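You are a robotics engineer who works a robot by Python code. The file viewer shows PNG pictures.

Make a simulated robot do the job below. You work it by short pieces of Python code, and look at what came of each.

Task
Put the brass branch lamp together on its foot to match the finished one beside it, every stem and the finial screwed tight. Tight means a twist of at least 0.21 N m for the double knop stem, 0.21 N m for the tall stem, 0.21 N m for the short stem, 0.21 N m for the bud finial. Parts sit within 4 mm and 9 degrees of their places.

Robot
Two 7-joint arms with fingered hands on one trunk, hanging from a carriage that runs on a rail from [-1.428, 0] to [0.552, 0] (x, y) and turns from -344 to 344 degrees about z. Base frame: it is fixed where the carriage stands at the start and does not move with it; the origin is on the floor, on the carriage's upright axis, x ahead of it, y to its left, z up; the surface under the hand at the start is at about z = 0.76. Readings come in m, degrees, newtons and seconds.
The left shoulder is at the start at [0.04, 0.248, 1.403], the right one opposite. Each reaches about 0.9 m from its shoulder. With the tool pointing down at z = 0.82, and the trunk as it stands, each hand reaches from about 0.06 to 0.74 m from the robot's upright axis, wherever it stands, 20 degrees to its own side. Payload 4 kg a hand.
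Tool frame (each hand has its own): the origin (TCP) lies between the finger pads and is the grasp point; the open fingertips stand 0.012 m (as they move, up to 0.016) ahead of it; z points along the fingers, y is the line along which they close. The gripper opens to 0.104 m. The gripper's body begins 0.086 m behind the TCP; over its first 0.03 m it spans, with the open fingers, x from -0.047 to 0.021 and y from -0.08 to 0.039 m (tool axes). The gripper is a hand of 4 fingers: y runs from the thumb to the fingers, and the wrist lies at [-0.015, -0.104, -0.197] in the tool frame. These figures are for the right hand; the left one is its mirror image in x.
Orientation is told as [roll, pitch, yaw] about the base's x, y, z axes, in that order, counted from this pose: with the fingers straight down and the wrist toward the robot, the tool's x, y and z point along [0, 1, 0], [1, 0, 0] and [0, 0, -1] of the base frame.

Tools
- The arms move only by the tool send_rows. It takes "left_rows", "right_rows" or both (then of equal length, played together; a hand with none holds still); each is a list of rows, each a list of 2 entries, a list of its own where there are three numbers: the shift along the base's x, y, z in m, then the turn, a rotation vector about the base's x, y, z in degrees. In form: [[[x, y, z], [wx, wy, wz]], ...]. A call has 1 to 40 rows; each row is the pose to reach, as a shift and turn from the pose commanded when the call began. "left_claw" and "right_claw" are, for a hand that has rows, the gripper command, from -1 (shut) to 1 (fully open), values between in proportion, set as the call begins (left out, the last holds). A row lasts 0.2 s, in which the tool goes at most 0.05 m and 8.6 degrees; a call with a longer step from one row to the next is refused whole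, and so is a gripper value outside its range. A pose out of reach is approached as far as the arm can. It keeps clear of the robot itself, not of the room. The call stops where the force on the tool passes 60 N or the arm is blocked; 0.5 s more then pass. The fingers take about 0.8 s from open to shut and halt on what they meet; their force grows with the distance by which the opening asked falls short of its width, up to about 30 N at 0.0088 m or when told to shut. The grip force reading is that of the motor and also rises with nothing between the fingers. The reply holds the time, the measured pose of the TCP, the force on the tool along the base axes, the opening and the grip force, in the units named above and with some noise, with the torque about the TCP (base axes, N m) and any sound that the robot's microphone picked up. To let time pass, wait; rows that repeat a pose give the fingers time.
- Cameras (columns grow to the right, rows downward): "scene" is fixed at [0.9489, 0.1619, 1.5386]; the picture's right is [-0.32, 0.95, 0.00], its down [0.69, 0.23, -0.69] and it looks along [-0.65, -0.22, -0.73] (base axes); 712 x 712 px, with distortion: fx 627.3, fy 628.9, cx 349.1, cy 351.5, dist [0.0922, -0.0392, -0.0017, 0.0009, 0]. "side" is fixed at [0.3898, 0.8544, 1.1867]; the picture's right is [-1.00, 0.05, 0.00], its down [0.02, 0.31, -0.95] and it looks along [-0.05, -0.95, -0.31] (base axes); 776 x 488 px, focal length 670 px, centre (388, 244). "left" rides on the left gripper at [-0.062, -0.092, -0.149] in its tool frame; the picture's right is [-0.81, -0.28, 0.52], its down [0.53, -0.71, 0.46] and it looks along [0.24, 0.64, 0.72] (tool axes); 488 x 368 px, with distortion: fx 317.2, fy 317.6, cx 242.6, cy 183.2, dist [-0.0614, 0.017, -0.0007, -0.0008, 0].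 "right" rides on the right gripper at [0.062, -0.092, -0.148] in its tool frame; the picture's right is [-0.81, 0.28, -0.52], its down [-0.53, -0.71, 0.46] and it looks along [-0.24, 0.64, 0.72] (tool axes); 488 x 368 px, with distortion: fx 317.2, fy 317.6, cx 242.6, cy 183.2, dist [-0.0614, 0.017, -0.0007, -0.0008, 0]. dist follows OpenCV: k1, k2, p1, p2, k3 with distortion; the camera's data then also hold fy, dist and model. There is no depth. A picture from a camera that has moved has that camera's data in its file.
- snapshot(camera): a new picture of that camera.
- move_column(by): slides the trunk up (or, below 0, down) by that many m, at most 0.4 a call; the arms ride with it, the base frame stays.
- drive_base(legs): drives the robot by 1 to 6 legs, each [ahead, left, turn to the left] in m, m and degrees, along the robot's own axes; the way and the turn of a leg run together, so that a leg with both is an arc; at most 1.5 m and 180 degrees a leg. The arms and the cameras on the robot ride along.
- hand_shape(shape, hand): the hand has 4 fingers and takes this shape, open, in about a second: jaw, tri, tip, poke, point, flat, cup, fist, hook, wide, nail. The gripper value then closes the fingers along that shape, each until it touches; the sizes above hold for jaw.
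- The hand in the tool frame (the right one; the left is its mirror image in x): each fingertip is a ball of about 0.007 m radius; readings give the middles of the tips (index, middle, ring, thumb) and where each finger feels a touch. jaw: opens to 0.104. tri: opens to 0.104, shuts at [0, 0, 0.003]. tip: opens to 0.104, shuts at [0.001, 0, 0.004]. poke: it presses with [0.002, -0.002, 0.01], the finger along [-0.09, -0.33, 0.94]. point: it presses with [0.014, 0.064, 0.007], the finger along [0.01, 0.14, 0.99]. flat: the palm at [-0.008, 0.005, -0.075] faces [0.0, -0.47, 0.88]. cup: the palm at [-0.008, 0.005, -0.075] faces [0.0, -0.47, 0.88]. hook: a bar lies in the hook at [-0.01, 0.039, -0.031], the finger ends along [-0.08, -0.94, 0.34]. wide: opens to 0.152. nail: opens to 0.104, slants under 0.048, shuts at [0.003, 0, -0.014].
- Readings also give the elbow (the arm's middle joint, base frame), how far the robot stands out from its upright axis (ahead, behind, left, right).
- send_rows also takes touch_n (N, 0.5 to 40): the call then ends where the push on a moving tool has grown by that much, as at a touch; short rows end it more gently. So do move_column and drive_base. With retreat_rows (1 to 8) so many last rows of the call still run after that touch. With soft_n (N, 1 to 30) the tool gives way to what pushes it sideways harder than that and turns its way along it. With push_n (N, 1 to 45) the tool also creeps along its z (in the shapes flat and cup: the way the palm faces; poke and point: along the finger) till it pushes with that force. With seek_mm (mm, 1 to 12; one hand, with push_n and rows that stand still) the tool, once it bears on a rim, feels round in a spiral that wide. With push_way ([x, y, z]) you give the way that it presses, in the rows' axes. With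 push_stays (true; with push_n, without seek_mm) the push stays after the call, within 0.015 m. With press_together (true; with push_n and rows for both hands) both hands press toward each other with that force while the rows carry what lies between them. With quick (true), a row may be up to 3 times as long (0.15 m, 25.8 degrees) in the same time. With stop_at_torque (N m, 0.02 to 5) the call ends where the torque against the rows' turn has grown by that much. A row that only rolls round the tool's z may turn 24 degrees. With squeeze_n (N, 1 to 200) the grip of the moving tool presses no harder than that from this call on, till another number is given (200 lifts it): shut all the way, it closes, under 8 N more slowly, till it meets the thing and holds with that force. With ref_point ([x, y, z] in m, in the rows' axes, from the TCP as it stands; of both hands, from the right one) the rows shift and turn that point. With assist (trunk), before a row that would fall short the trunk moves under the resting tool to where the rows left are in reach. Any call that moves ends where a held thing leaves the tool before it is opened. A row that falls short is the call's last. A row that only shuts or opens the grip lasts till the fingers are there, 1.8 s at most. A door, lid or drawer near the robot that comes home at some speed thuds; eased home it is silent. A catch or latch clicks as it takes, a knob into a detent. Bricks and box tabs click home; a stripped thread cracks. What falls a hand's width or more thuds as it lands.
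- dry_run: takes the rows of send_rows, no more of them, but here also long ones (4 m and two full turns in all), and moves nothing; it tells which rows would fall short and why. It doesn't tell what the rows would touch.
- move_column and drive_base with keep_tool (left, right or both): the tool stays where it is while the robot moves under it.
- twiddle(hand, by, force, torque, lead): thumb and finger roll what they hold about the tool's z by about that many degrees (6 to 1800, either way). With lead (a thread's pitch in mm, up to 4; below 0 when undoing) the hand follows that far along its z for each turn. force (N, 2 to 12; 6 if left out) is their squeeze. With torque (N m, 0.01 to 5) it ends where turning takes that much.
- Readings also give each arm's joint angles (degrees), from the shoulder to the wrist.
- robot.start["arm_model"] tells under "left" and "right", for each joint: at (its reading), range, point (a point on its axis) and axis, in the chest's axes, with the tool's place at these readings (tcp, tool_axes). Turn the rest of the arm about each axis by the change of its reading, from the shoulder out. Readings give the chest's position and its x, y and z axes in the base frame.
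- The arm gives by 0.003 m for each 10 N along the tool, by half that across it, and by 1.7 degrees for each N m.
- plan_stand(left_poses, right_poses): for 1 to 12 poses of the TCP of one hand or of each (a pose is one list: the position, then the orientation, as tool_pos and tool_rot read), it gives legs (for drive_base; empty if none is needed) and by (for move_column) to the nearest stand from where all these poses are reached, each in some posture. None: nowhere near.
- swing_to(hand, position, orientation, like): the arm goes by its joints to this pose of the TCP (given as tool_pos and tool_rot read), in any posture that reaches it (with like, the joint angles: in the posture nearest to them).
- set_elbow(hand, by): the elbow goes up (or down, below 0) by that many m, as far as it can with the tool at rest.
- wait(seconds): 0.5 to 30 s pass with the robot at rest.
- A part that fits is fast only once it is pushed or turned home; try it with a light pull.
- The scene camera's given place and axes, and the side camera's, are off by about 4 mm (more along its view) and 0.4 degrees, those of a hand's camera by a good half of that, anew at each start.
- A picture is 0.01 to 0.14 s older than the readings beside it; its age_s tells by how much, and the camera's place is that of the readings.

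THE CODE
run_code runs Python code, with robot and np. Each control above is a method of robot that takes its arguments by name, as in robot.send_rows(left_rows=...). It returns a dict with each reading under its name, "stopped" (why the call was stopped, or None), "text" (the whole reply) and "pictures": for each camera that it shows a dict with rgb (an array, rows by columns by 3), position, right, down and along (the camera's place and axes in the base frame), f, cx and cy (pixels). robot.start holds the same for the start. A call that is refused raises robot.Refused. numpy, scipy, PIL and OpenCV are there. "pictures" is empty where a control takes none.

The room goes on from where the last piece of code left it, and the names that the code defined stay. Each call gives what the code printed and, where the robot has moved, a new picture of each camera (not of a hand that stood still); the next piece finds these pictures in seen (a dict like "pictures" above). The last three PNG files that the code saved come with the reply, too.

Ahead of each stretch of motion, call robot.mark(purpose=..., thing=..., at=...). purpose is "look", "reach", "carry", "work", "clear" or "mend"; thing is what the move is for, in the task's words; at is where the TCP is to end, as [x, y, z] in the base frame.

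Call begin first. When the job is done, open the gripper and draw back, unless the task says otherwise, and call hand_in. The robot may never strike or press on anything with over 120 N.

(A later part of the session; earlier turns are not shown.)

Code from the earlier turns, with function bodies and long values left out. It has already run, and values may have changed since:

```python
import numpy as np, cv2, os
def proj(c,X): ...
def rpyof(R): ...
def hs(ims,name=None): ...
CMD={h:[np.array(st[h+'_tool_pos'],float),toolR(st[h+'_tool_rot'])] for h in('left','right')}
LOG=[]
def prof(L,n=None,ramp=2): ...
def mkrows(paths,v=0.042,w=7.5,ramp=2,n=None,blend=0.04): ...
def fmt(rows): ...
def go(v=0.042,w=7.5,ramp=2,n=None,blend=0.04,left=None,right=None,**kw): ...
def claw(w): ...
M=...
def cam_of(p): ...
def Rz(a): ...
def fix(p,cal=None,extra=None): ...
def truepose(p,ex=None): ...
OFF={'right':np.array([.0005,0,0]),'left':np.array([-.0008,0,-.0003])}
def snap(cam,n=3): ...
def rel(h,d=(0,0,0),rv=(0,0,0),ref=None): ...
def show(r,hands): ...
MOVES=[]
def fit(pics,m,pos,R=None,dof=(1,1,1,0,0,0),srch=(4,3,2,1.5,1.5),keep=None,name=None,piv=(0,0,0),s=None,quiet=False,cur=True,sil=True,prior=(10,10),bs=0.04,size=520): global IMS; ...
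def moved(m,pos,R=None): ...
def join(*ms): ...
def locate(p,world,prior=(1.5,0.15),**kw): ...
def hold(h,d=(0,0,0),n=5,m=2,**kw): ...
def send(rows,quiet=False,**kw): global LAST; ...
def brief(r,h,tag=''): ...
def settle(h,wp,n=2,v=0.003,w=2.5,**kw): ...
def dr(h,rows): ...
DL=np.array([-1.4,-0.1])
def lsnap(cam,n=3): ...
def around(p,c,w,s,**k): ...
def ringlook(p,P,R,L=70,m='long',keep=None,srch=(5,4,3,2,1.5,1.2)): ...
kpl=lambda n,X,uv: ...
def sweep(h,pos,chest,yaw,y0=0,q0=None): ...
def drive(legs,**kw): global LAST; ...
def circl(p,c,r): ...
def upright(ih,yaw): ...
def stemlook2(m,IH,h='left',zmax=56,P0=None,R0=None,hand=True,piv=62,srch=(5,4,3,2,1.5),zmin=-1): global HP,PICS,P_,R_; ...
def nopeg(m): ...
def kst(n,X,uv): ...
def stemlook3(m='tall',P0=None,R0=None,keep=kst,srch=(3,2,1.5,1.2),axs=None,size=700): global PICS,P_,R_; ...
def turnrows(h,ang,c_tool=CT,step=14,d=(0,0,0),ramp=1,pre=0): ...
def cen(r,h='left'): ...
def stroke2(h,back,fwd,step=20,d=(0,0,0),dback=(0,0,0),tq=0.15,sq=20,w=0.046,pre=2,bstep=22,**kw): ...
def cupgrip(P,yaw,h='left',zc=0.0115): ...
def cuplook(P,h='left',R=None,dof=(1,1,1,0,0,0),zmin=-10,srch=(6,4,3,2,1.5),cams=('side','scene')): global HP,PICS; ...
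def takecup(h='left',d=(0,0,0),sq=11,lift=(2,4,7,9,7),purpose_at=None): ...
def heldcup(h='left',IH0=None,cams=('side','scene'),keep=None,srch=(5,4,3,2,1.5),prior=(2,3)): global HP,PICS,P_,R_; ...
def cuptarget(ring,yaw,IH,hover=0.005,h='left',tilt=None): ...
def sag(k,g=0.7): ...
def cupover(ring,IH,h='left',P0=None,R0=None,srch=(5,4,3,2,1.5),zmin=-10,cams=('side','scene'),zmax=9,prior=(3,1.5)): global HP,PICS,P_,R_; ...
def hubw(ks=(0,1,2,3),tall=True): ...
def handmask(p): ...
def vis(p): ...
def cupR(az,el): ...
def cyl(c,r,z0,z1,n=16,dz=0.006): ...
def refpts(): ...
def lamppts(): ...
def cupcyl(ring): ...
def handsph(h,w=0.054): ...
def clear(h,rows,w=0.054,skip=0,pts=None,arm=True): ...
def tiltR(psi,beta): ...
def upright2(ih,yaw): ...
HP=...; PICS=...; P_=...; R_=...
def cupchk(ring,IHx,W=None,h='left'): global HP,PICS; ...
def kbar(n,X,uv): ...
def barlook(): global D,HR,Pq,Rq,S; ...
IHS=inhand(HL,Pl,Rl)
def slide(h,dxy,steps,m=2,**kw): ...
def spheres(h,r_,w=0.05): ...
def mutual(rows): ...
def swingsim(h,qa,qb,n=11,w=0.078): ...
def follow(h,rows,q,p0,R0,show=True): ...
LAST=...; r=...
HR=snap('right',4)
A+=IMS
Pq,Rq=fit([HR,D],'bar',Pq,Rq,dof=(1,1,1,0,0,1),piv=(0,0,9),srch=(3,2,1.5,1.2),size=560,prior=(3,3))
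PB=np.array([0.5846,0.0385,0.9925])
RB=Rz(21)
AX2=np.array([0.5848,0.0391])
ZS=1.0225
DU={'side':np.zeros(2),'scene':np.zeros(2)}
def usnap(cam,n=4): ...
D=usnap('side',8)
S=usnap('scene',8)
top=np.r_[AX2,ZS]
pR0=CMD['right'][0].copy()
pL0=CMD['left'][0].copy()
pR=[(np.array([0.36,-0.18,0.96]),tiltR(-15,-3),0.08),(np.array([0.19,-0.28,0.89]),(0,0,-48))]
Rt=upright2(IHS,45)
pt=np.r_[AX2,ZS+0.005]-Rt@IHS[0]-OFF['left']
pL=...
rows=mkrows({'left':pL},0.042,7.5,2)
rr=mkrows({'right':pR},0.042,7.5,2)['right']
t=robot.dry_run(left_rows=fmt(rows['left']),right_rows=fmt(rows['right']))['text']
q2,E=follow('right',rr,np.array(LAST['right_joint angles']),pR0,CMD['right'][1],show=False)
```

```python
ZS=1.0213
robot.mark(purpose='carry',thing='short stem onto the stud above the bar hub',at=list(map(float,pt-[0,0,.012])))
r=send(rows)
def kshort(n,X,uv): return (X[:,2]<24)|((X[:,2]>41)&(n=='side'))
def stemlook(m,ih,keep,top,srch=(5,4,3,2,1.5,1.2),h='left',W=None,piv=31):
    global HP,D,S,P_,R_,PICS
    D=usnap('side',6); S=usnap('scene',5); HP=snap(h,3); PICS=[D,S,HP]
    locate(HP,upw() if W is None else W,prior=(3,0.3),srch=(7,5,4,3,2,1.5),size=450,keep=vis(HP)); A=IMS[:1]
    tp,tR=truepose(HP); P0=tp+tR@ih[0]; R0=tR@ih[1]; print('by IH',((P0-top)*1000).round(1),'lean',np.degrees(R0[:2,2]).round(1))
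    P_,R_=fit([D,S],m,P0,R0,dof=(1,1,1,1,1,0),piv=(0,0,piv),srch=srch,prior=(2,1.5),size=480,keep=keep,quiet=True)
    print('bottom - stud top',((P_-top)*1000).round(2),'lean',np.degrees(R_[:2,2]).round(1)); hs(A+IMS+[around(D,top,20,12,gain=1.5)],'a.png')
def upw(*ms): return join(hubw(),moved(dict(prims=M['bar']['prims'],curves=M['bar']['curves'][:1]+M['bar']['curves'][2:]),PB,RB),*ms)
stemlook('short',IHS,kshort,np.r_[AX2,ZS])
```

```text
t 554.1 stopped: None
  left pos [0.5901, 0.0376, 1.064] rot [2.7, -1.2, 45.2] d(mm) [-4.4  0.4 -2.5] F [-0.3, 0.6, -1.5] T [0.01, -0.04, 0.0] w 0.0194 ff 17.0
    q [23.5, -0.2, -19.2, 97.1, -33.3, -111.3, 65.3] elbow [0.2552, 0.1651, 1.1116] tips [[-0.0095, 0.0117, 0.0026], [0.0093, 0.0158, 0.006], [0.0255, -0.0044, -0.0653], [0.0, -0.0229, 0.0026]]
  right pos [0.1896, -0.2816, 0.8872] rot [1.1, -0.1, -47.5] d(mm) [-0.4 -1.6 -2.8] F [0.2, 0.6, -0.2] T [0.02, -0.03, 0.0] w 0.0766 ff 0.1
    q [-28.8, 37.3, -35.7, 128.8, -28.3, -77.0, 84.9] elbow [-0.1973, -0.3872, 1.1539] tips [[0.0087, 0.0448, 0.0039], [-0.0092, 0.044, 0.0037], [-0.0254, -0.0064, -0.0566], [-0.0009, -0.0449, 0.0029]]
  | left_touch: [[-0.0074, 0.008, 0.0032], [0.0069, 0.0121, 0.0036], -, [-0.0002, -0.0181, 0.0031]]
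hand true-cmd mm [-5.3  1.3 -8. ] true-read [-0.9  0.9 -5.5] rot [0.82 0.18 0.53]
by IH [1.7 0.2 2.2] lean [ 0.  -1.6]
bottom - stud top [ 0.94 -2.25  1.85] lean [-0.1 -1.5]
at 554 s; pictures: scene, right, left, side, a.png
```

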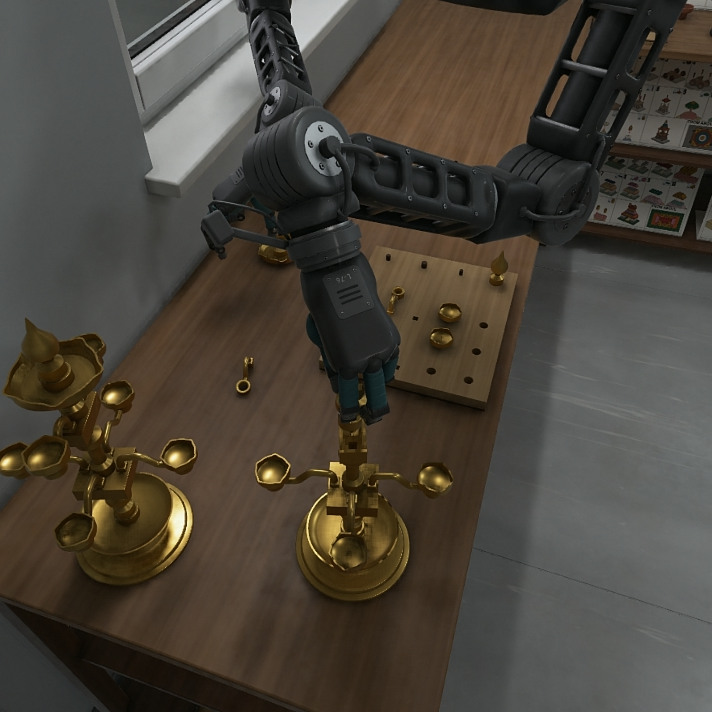

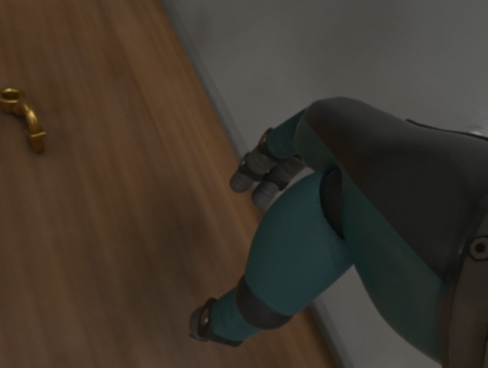

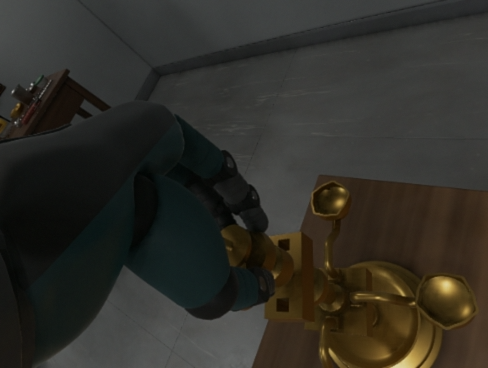

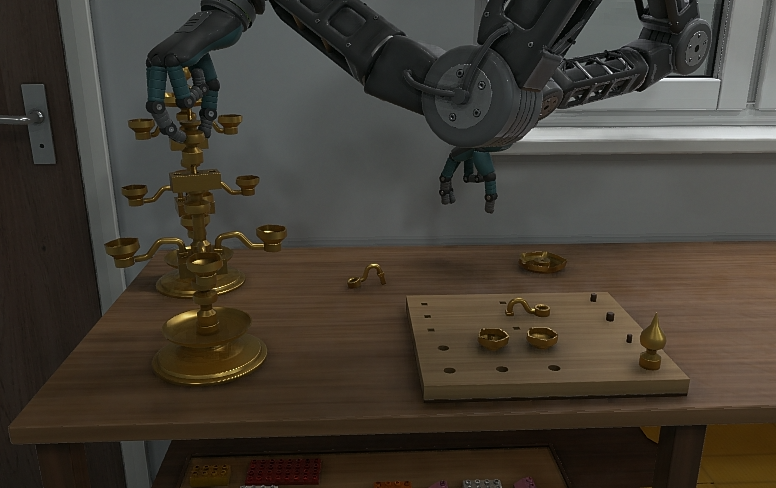

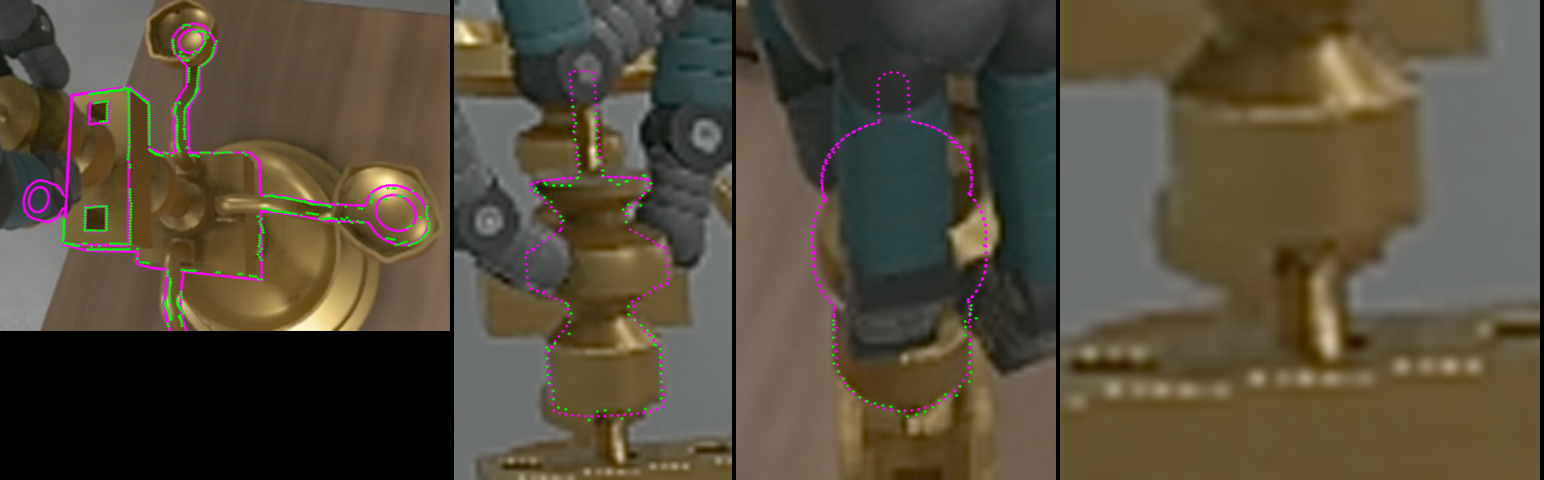

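```python
top=np.r_[AX2,ZS]
def barl(p): return [proj(cam_of(p),c_@RB.T+PB) for c_ in M['bar']['curves']]
hs([around(S,top,28,12,gain=1.5,lines=circl(S,top,.003)+barl(S)+circl(S,P_,.012)),around(S,top,28,12,gain=1.5),around(HP,top,50,6.7,gain=1.8,lines=circl(HP,P_,.012)+barl(HP))],'a.png')
Pk,Rk=fit([D,S,HP],'short',P_,R_,dof=(1,1,1,1,1,0),piv=(0,0,31),srch=(3,2,1.5,1.2),prior=(2,1.5),size=480,keep=lambda n,X,uv:kshort(n,X,uv) if n!='left' else vis(HP)(n,X,uv),quiet=True)
print(((Pk-top)*1000).round(2),np.degrees(Rk[:2,2]).round(1))
```

```text
[ 0.91 -2.51  2.18] [ 0.  -1.8]
at 554 s; pictures: none, as the robot has not moved
```

View /tmp/a.png

```text
The path /tmp/a.png does not exist. Please provide a valid path.
```

```python
hs([around(S,top,26,11,gain=1.5,lines=circl(S,top,.003)+barl(S)+circl(S,P_,.012)),around(S,top,26,11,gain=1.5),around(HP,top,50,5.7,gain=1.8,lines=circl(HP,P_,.012)+barl(HP))],'b.png');
```

```text
at 554 s; pictures: b.png
```

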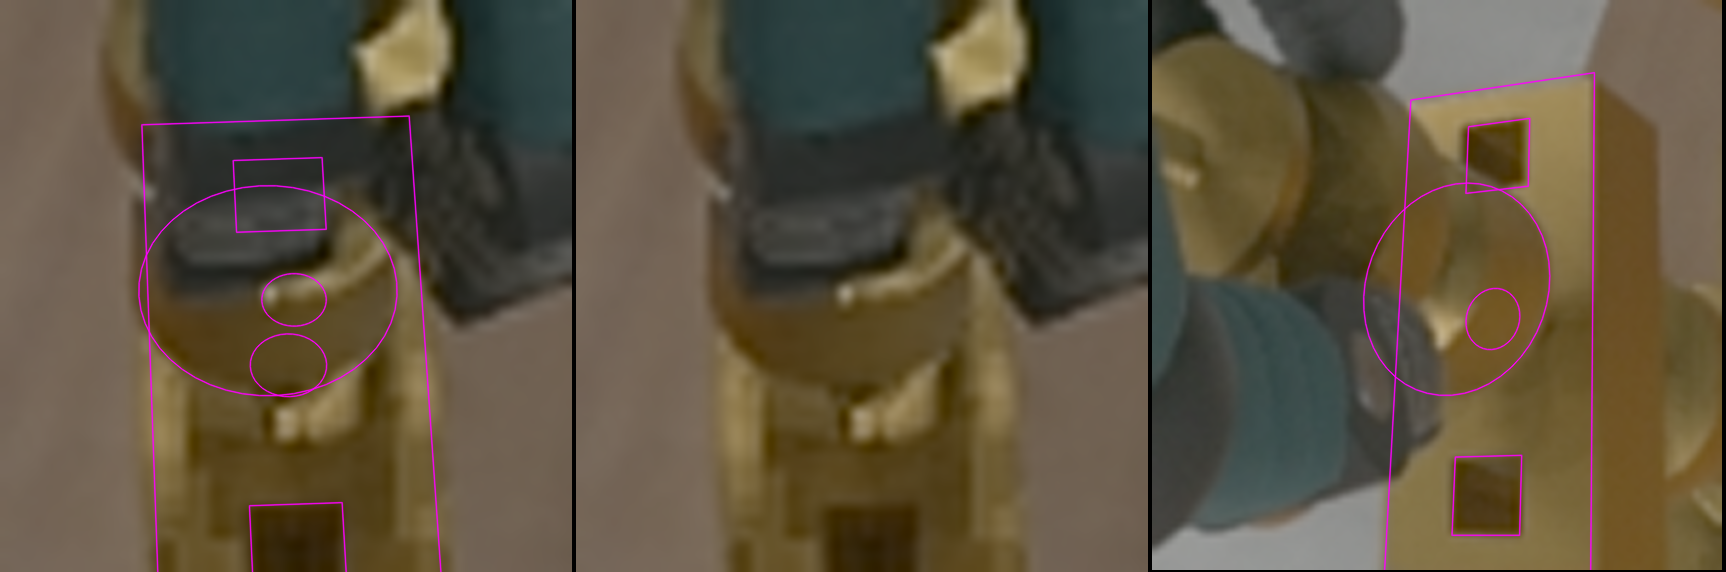

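```python
piv=P_-(truepose(HP)[0]-CMD['left'][0])
wp=rel('left',(-0.8,2.1,-0.3),(-1.5,0,0),ref=piv)
r=settle('left',wp,n=1,quiet=True); brief(r,'left')
OFF['left']=np.array([-0.0058,-0.0005,-0.008])
stemlook('short',IHS,kshort,top)
```

```text
t 555.1 pos [0.5883, 0.0407, 1.0618] yaw 45.4 F [0.0, 0.6, -1.6] T [-0.01, -0.01, 0.02] w 0.0202 ff 17.2  []
hand true-cmd mm [-6.4  0.6 -6. ] true-read [-0.9  0.1 -1.7] rot [-0.02  0.14  1.05]
by IH [-0.1  1.1  3.8] lean [-0.   0.7]
bottom - stud top [-0.83  1.02  1.51] lean [-0.6  0.6]
at 555 s; pictures: scene, left, side, a.png
```

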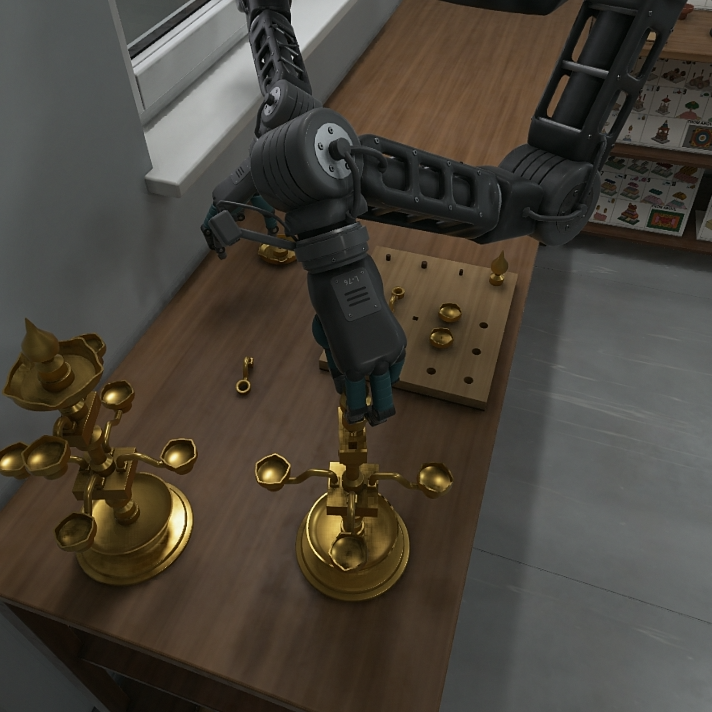

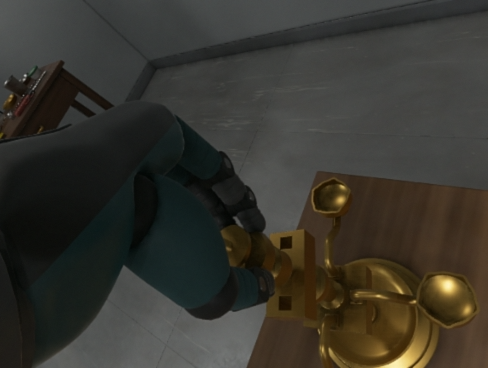

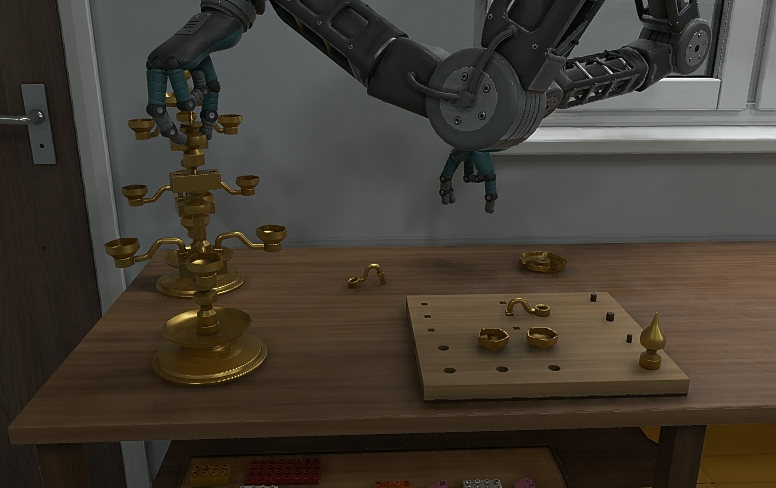

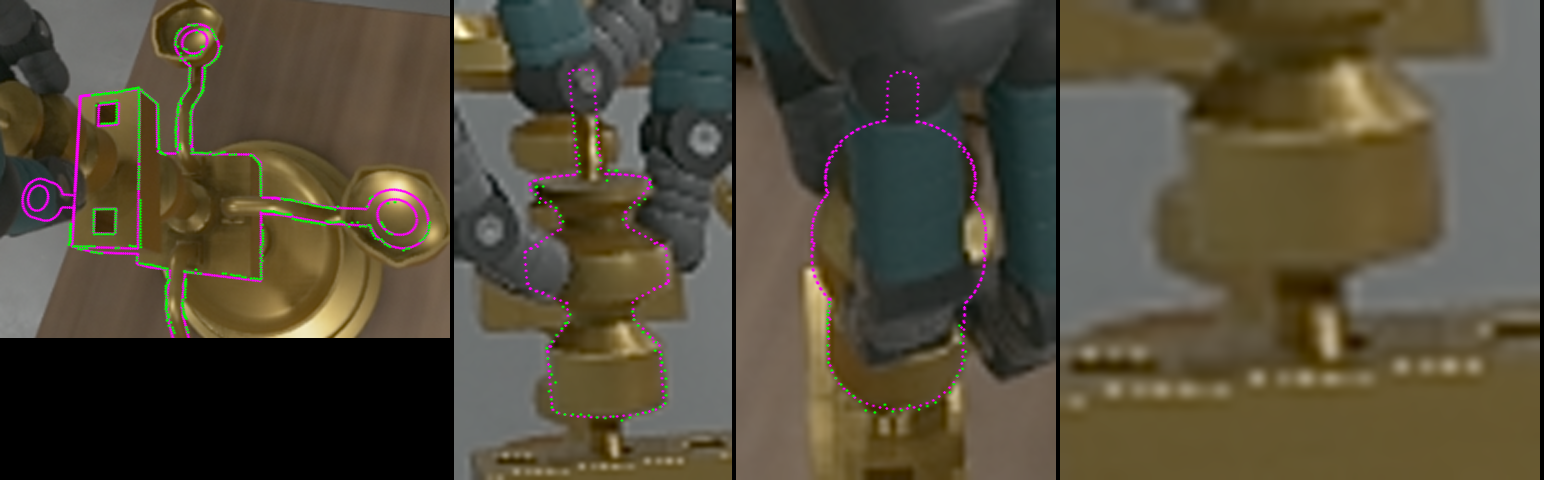

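```python
for i,(pre,rows_,kw,r) in enumerate(MOVES):
    if 'left' in rows_ and 325<r['clock']<392:
        x=rows_['left'][-1]; print(i,r['clock'],len(rows_['left']),'d',(x[:3]*1000).round(1),'rot',x[3:].round(1),{k:(round(v,2) if isinstance(v,float) else v) for k,v in kw.items()},'->',r['left_tool_pos'],r['left_tool_rot'][2],'F',r['left_force'],'T',r['left_torque'][2],(r['stopped'] or '')[:60])
```

```text
108 329.2 14 d [ 3.4 -0.6  0.3] rot [  0.   0. 255.] {'left_claw': -0.12} -> [0.5871, 0.0403, 0.9778] 49.8 F [0.1, 1.1, -0.1] T 0.01 
109 335.0 18 d [-3.6  0.8  0. ] rot [   0.    0. -255.] {'stop_at_torque': 0.15, 'squeeze_n': 20, 'left_claw': -1, 'push_n': 2} -> [0.5843, 0.0421, 0.9768] 155.1 F [3.7, 1.4, 1.1] T 0.0 
110 339.1 14 d [ 3.2 -0.8  0.2] rot [  0.   0. 255.] {'left_claw': -0.12} -> [0.587, 0.0395, 0.9745] 49.9 F [-0.5, 0.1, -0.3] T 0.01 
111 343.7 16 d [-3.2  0.8 -0.8] rot [   0.    0. -255.] {'stop_at_torque': 0.15, 'squeeze_n': 18, 'left_claw': -1} -> [0.5848, 0.0393, 0.9756] 154.7 F [4.2, -1.4, 0.3] T 0.02 
112 348.8 14 d [ 3.2 -0.8  0. ] rot [  0.   0. 255.] {'left_claw': -0.12} -> [0.5872, 0.0405, 0.9769] 49.9 F [-0.2, -0.6, -0.3] T 0.04 
113 353.6 16 d [-3.2  0.8 -0.8] rot [   0.    0. -255.] {'stop_at_torque': 0.15, 'squeeze_n': 18, 'left_claw': -1} -> [0.5852, 0.0415, 0.9753] 154.9 F [2.4, 1.7, 0.2] T 0.04 
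114 357.9 14 d [ 3.2 -0.8  0. ] rot [  0.   0. 255.] {'left_claw': -0.12} -> [0.5878, 0.0416, 0.9743] 50.1 F [0.3, 0.2, 0.2] T 0.02 
115 363.1 19 d [-3.2  0.8 -0.8] rot [   0.    0. -255.] {'stop_at_torque': 0.15, 'squeeze_n': 18, 'left_claw': -1} -> [0.5856, 0.0417, 0.9736] 154.9 F [3.1, 0.8, 0.0] T 0.03 
116 372.4 14 d [ 3.2 -0.8  0.3] rot [  0.   0. 255.] {'left_claw': -0.12} -> [0.5873, 0.0397, 0.9742] 50.0 F [0.2, 0.5, -0.8] T 0.0 
117 375.5 28 d [-3.2  0.8 -0.7] rot [   0.    0. -255.] {'stop_at_torque': 0.15, 'squeeze_n': 20, 'left_claw': -1} -> [0.5861, 0.0395, 0.9739] 0.5 F [-1.0, 0.5, 0.6] T 0.14 stopped in row 9 (left hand): the torque grew by the amount 
118 377.2 2 d [0. 0. 0.] rot [ 0.  0. -5.] {'squeeze_n': 28, 'left_claw': -1} -> [0.5861, 0.0392, 0.9738] -4.1 F [-2.2, -0.2, -0.3] T 0.22 
119 377.9 2 d [0. 0. 0.] rot [ 0.  0. -5.] {'squeeze_n': 28, 'left_claw': -1} -> [0.5858, 0.0394, 0.9738] -9.3 F [-1.9, -2.4, -0.3] T 0.28 
120 378.6 2 d [0. 0. 0.] rot [ 0.  0. -3.] {'squeeze_n': 28, 'left_claw': -1} -> [0.586, 0.0393, 0.9738] -12.0 F [-1.5, -0.3, 0.4] T 0.28 
121 379.3 2 d [0. 0. 0.] rot [ 0.  0. -3.] {'squeeze_n': 28, 'left_claw': -1} -> [0.5859, 0.0393, 0.9739] -15.2 F [-1.0, -0.8, -0.2] T 0.29 
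122 380.0 2 d [0. 0. 0.] rot [ 0.  0. -3.] {'squeeze_n': 28, 'left_claw': -1} -> [0.5858, 0.0393, 0.9739] -18.0 F [-1.1, -1.1, -0.5] T 0.35 
123 385.6 1 d [0. 0. 0.] rot [0. 0. 0.] {'left_claw': 0.08} -> [0.5858, 0.0392, 0.974] -18.5 F [1.1, 0.1, -1.8] T 0.03 
124 388.7 13 d [-143.5 -126.5 -188.3] rot [  0.5   0.4 -43.6] {} -> [0.4434, -0.0882, 0.7879] -61.9 F [-0.4, -0.5, -0.2] T 0.01 
125 391.2 5 d [-0.3  0.5 -0. ] rot [0. 0. 0.] {'squeeze_n': 11, 'left_claw': -1} -> [0.4427, -0.0876, 0.7869] -61.9 F [-0.4, 0.7, -0.8] T 0.0
at 555 s; pictures: none, as the robot has not moved
```

```python
for i,(pre,rows_,kw,r) in enumerate(MOVES):
    if 'left' in rows_ and 100<=i<108:
        x=rows_['left'][-1]; print(i,r['clock'],len(rows_['left']),'d',(x[:3]*1000).round(1),'rot',x[3:].round(1),{k:(round(v,2) if isinstance(v,float) else v) for k,v in kw.items()},'->',r['left_tool_pos'],r['left_tool_rot'][2],'F',r['left_force'],'T',r['left_torque'][2],(r['stopped'] or '')[:60])
for a in(-240,-250,-260):
    print(a,end=' '); rows=turnrows('left',a,step=20,d=(0,0,-8)); dr('left',rows)
```

```text
100 307.2 6 d [-0.3 -1.3  0.9] rot [0. 0. 0.] {'left_claw': -1, 'squeeze_n': 18} -> [0.0293, -0.0763, 0.8489] -35.0 F [0.1, 0.4, 0.3] T 0.01 
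101 309.1 7 d [ 0.  0. 58.] rot [0. 0. 0.] {} -> [0.0279, -0.077, 0.9076] -35.0 F [0.9, -0.7, -2.3] T 0.02 
102 314.6 18 d [591.6 124.3  98.7] rot [  0.5   0.9 109.3] {} -> [0.5848, 0.0411, 1.0067] 49.6 F [0.3, -0.9, -3.5] T -0.03 
103 316.1 6 d [  5.   -1.  -17.9] rot [ 0.7 -1.3 -0. ] {} -> [0.5898, 0.0417, 0.9893] 49.9 F [0.6, -0.9, -2.0] T -0.03 
104 316.8 3 d [-1.4 -0.3 -1.8] rot [0. 0. 0.] {} -> [0.5899, 0.0406, 0.9863] 49.9 F [0.4, 0.7, -2.6] T 0.06 
105 319.5 10 d [-0.7 -0.4 -9. ] rot [0. 0. 0.] {'touch_n': 4} -> [0.5892, 0.0394, 0.9793] 49.9 F [0.1, 0.8, -1.8] T -0.02 stopped in row 10 (left hand): the force on the tool changed
106 322.1 10 d [-2.5 -3.3  0. ] rot [   0.    0. -125.] {'push_n': 3, 'stop_at_torque': 0.15} -> [0.5856, 0.0386, 0.9781] -75.2 F [-2.0, 1.4, -0.2] T 0.06 
107 324.6 11 d [-1.7  4.5  0. ] rot [   0.    0. -130.] {'push_n': 3, 'stop_at_torque': 0.15} -> [0.5842, 0.0418, 0.9786] 155.0 F [-1.0, 1.2, 1.7] T 0.04 
-240 13 every row is in reach
-250 14 every row is in reach
-260 14 every row is in reach
at 555 s; pictures: scene, side
```

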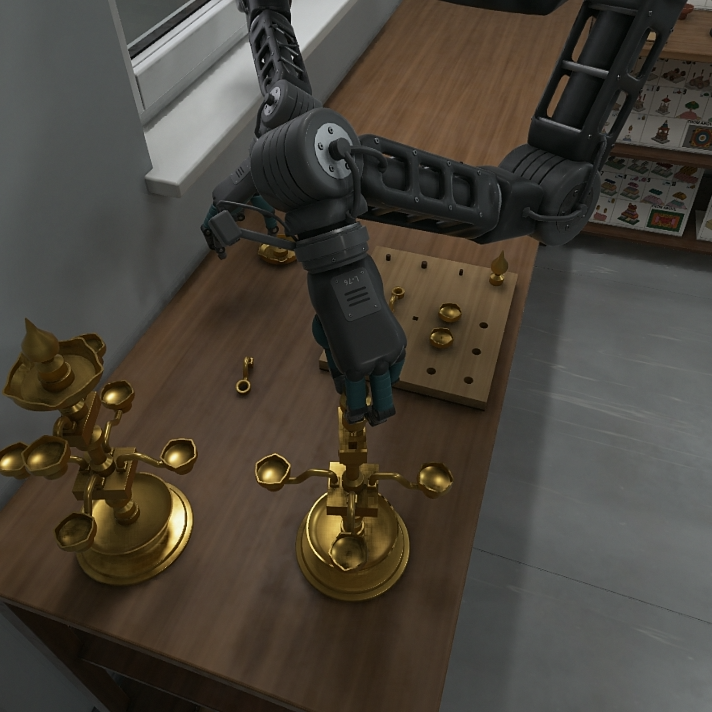

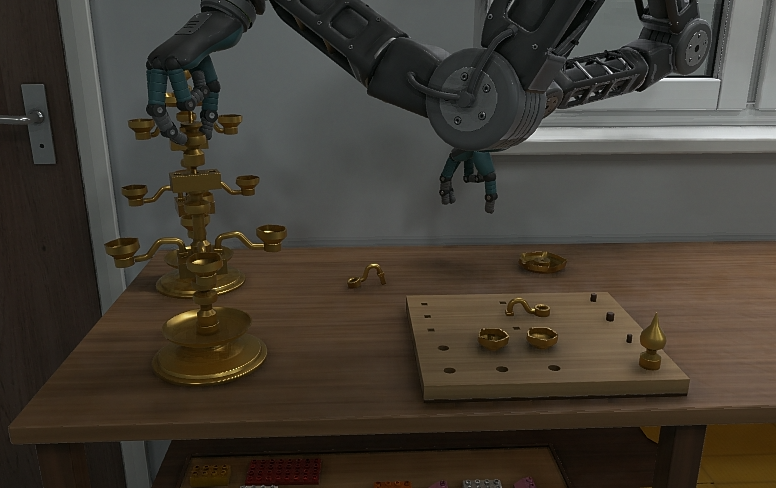

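```python
r=slide('left',(0.4,-0.5),[1,1,1,1,1.2,1.2,1.2,1,1,1],touch_n=3.5)
stemlook('short',IHS,kshort,top)
```

```text
t 557.6 stopped: stopped in row 10 (left hand): the force on the tool changed by as much as was asked; the commanded pose now lies on the row's line, as far along as the tool got
  left pos [0.5902, 0.0393, 1.0566] rot [1.7, -0.2, 45.3] d(mm) [-3.9 -0.4 -2.5] F [3.6, -5.8, -3.8] T [0.02, -0.06, 0.0] w 0.0196 ff 16.8
    q [22.3, -0.2, -18.1, 97.5, -32.4, -110.0, 65.9] elbow [0.2514, 0.1707, 1.1113] tips [[-0.0078, 0.0125, 0.0032], [0.01, 0.0153, 0.0045], [0.0255, -0.0044, -0.0653], [0.0, -0.0229, 0.0026]]
  | left_touch: [[-0.0056, 0.0085, 0.0038], [0.0069, 0.0116, 0.0045], -, [-0.0002, -0.0178, 0.0024]]
went down 7.1
hand true-cmd mm [-5.  -0.1 -5.6] true-read [-1.1  0.3 -3.1] rot [-0.13  0.02  1.06]
by IH [ 1.7 -0.1 -2.8] lean [-0.1  0.8]
bottom - stud top [ 0.93  0.08 -4.76] lean [-0.6  0.7]
at 558 s; pictures: scene, left, side, a.png
```

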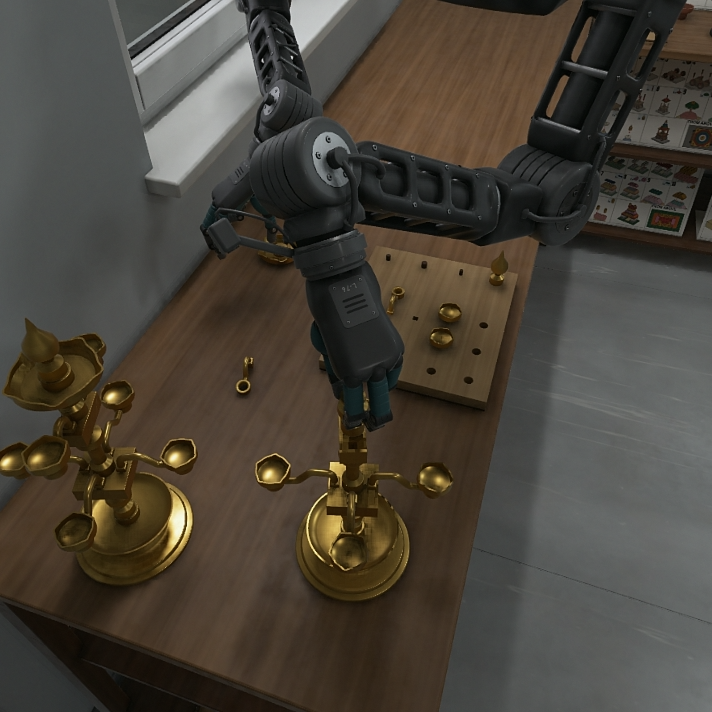

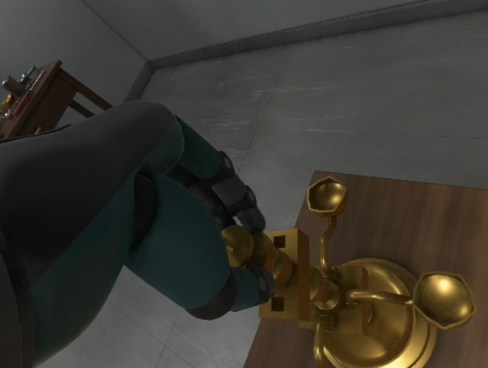

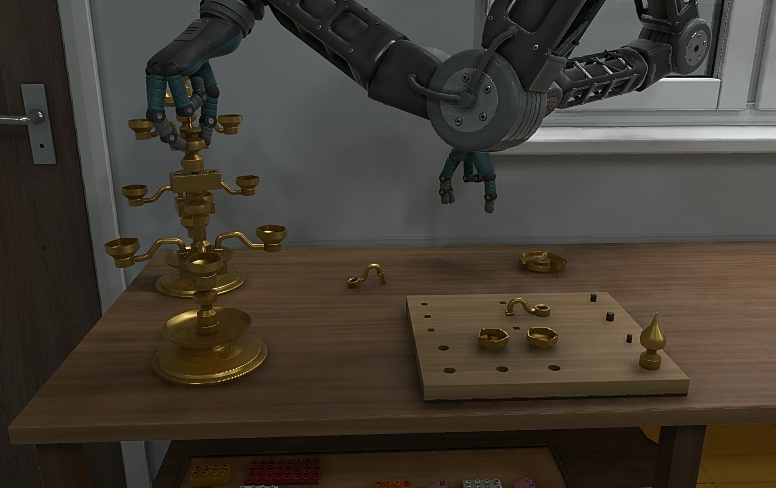

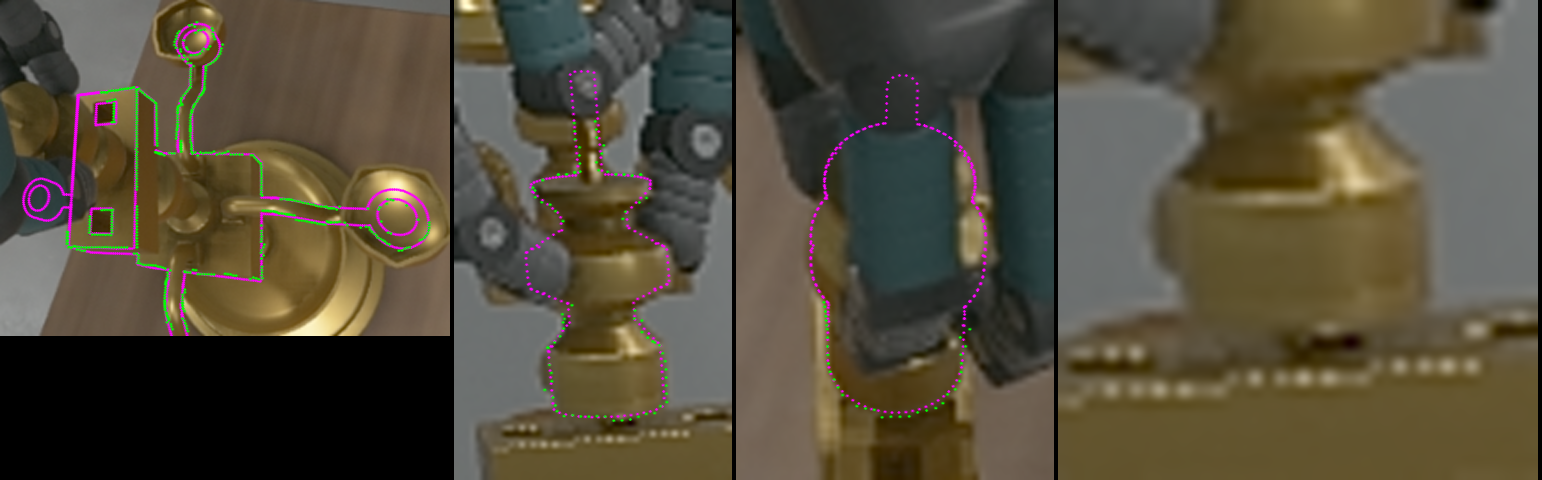

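```python
robot.mark(purpose='work',thing='short stem, screw it tight',at=[0.585,0.039,1.048])
r=hold('left',(0.7,-1.1,-0.3),n=3,m=1)
```

```text
t 558.5 stopped: None
  left pos [0.5903, 0.0391, 1.0565] rot [1.7, -0.2, 45.4] d(mm) [-4.5  0.5 -2.3] F [3.7, -3.3, -3.1] T [0.03, -0.02, -0.03] w 0.0196 ff 17.1
    q [22.4, -0.3, -18.2, 97.3, -32.5, -110.0, 65.9] elbow [0.2535, 0.166, 1.1122] tips [[-0.0078, 0.0125, 0.0032], [0.01, 0.0153, 0.0045], [0.0255, -0.0044, -0.0653], [0.0, -0.0229, 0.0026]]
  | left_mean force: [3.18, -3.55, -2.73]
  | left_touch: [[-0.0065, 0.0092, 0.0031], [0.0076, 0.012, 0.0044], -, [-0.0004, -0.0178, 0.0029]]
  | right_mean force: [0.08, -0.07, 0.16]
at 559 s; pictures: scene, side
```

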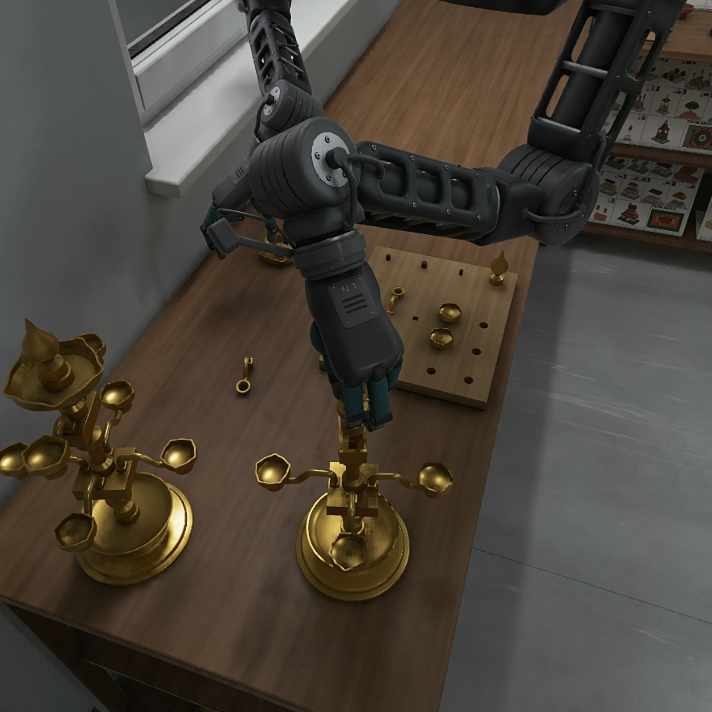

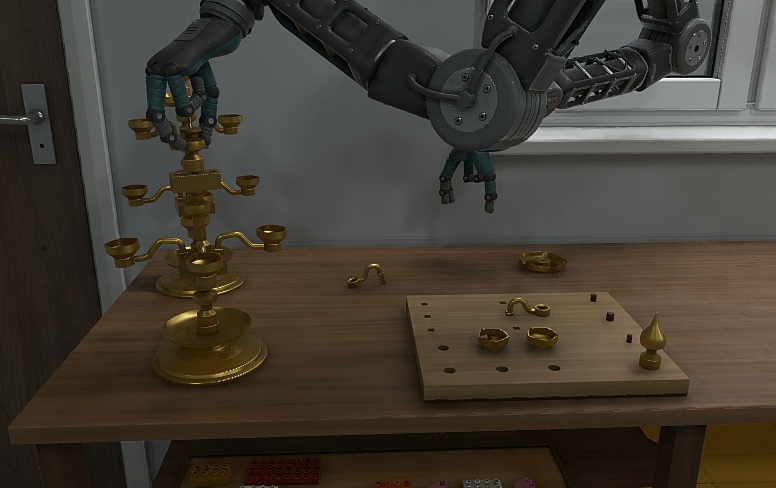

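```python
CT2=np.array([0.0014,-0.0026,0])
rows=turnrows('left',-120,c_tool=CT2,step=14,pre=1); rows[:,0]+=0.0012; rows[:,1]+=-0.0013; rows[:,2]+=-0.0007
r=send({'left':rows},push_n=2,stop_at_torque=0.15,quiet=True); brief(r,'left'); print(r.get('left_touch'),CMD['left'][0],r['left_joint angles'])
```

```text
t 561.2 pos [0.5859, 0.0345, 1.0549] yaw -74.9 F [-5.9, -0.4, 0.6] T [0.01, 0.02, 0.07] w 0.0196 ff 17.1  []
[[-0.0071, 0.0072, 0.0032], [0.0057, 0.0111, 0.0034], None, [-0.0006, -0.0187, 0.0035]] [0.5925 0.0336 1.0573] [22.4, 28.4, -15.1, 98.9, 55.6, -81.8, -36.2]
at 561 s; pictures: scene, left, side
```

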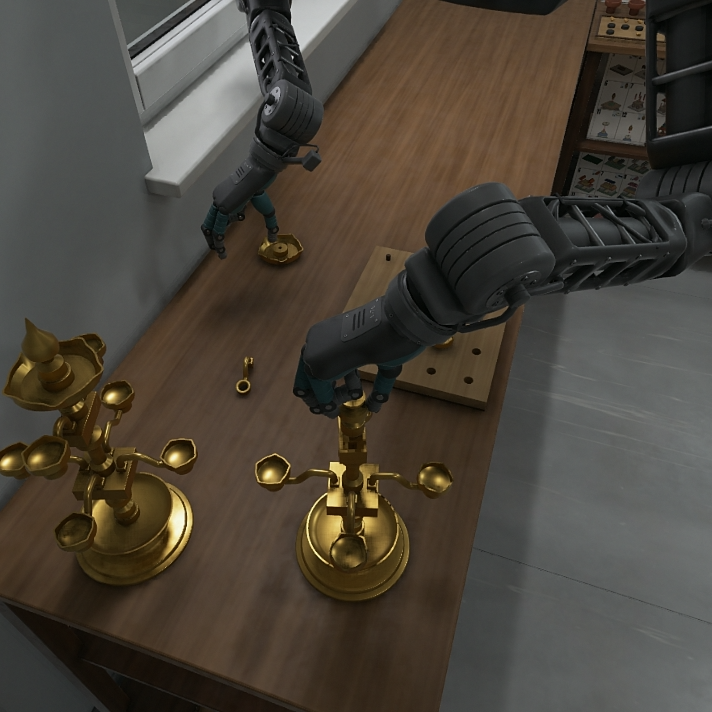

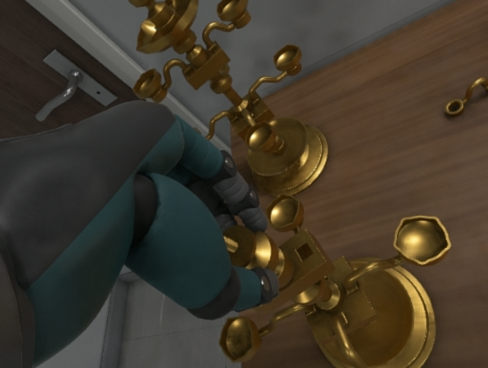

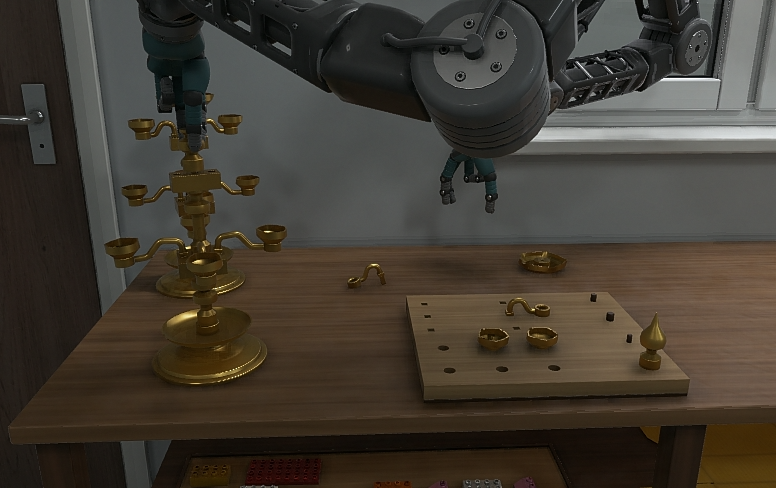

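```python
AXT={45:[0.5930,0.0364],-15:[0.5912,0.0364],-75:[0.5904,0.0364],-140:[0.5912,0.0372],-205:[0.5922,0.0380]}
PSI=[-74.9]
def axt(psi):
    k=sorted(AXT); return np.array([np.interp(psi,k,[AXT[i][j] for i in k]) for j in(0,1)])
def strokerows(psi1,step=20,dz=0,pre=0,ramp=1,h='left',ct=None):
    ct=CT2 if ct is None else ct
    ang=psi1-PSI[0]; s=prof(abs(ang)/step,ramp=ramp); s=np.r_[np.zeros(pre),s]; rows=np.zeros((len(s),6))
    for i,t in enumerate(s):
        rows[i,:2]=axt(PSI[0]+ang*t)-(Rz(ang*t)@CMD[h][1]@ct)[:2]-CMD[h][0][:2]; rows[i,2]=dz*t/1000; rows[i,5]=ang*t
    return rows
def stroke(psi1,tag='',**kw):
    a={k:kw.pop(k) for k in('step','dz','pre','ramp') if k in kw}; R0=CMD['left'][1].copy(); rows=strokerows(psi1,**a)
    r=send({'left':rows},quiet=True,**kw)
    y=rpyof(CMD['left'][1])[2]; g=PSI[0]+rows[-1,5]
    if r['stopped']:
        import re; m=re.search(r'row (\d+)',r['stopped']); g=PSI[0]+rows[min(int(m.group(1)),len(rows))-1,5] if m else g
    PSI[0]=y+360*np.round((g-y)/360); brief(r,'left',tag); print('     psi',round(PSI[0],1),'cmd z',round(CMD['left'][0][2],4),'touch',r.get('left_touch')); return r
PSI[0]=rpyof(CMD['left'][1])[2]
print((strokerows(-205,step=14,pre=1)[:,:3]*1000).round(1))
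r=stroke(-205,step=14,pre=1,push_n=2,stop_at_torque=0.15)
def shortz(m='short',z=None,keep=None):
    global D,S,P_,R_
    D=usnap('side',6); S=usnap('scene',3)
    P_,R_=fit([D],m,np.r_[AX2+[0.0004,0],P_[2] if z is None else z],np.eye(3),dof=(1,0,1,0,1,0),piv=(0,0,5),srch=(3,2,1.5,1.2),prior=(2,1.5),size=480,keep=keep or (lambda n,X,uv:X[:,2]<22),quiet=True); A=IMS[:1]
    Pk,Rk=fit([S],'bar',PB,RB,dof=(1,1,0,0,0,1),srch=(3,2,1.5,1.2),prior=(1,5),size=480,keep=lambda n,X,uv:(X[:,0]>12)&(X[:,2]>17),quiet=True)
    print('gap mm',round((P_[2]-PB[2]-0.018)*1000,2),'x',round(P_[0],4),'lean',np.degrees(R_[0,2]).round(1),'bar yaw',round(np.degrees(np.arctan2(Rk[1,0],Rk[0,0])),1),((Pk-PB)*1000).round(1))
    hs(A+IMS+[around(D,PB+[0,0,.022],22,11,gain=1.5)],'a.png')
shortz()
```

```text
[[-2.8 -0.1  0. ]
 [-3.   0.1  0. ]
 [-3.5  0.5  0. ]
 [-3.8  1.1  0. ]
 [-4.1  1.8  0. ]
 [-4.2  2.6  0. ]
 [-4.2  3.4  0. ]
 [-3.9  4.2  0. ]
 [-3.6  5.   0. ]
 [-3.1  5.8  0. ]
 [-2.4  6.5  0. ]
 [-2.1  6.8  0. ]]
 t 564.0 pos [0.5853, 0.0425, 1.0543] yaw 155.3 F [-0.9, 1.2, -1.3] T [-0.01, 0.06, 0.03] w 0.0197 ff 16.9  []
     psi -205.0 cmd z 1.0568 touch [[-0.0069, 0.0094, 0.0039], [0.0067, 0.0131, 0.0034], None, [0.0008, -0.0169, 0.0037]]
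gap mm 5.29 x 0.5853 lean -0.3 bar yaw 20.7 [-0.2 -0.2  0. ]
at 564 s; pictures: scene, left, side, a.png
```

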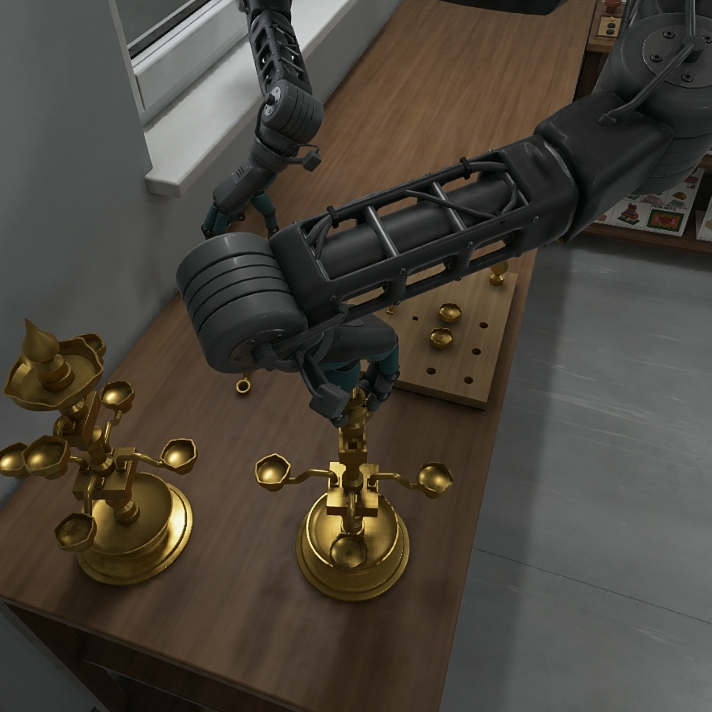

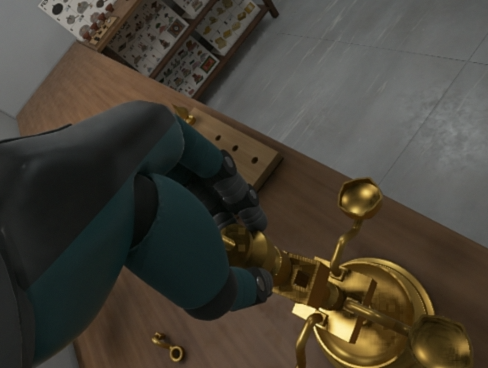

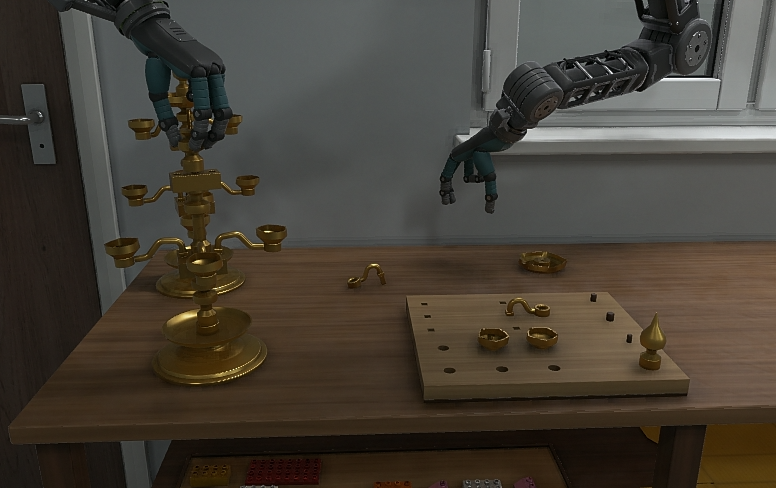

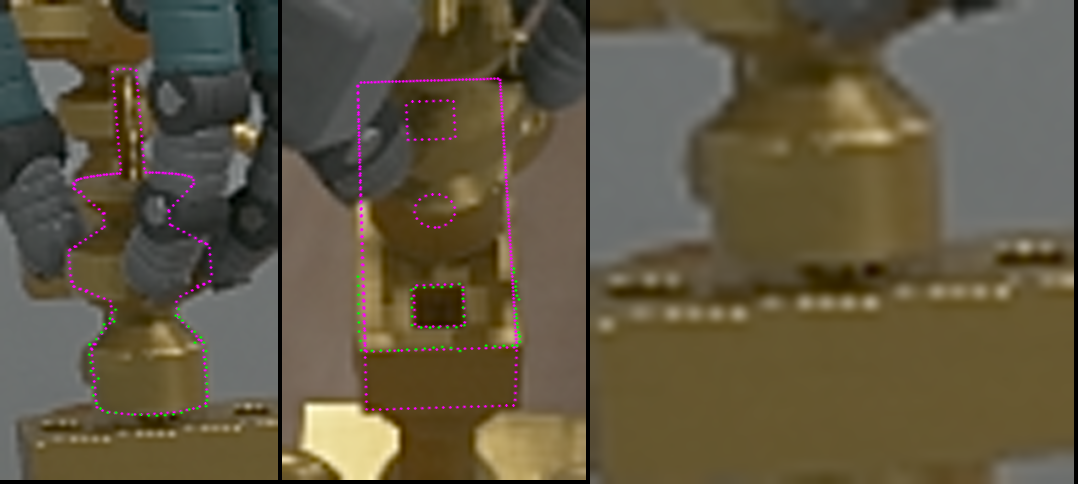

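```python
r=stroke(45,'back',step=22,pre=1,dz=0.3,left_claw=claw(0.046))
r=stroke(-205,'turn',step=20,pre=2,dz=-0.9,left_claw=-1,squeeze_n=17,stop_at_torque=0.15)
shortz()
```

```text
back t 568.6 pos [0.5901, 0.0404, 1.0552] yaw 45.3 F [-0.5, 0.1, 0.1] T [-0.01, -0.02, 0.01] w 0.0471 ff 0.0  []
     psi 45.0 cmd z 1.0571 touch None
turn t 573.2 pos [0.5864, 0.0471, 1.0562] yaw 155.1 F [1.9, 6.0, 0.2] T [0.04, 0.02, 0.04] w 0.0212 ff 17.4  []
     psi -205.0 cmd z 1.0562 touch [[-0.005, 0.0074, 0.0025], [0.0085, 0.0132, 0.0034], None, [0.0017, -0.0157, 0.0019]]
gap mm 4.41 x 0.5854 lean 0.2 bar yaw 20.0 [-0.1 -0.2  0. ]
at 573 s; pictures: scene, side, a.png
```

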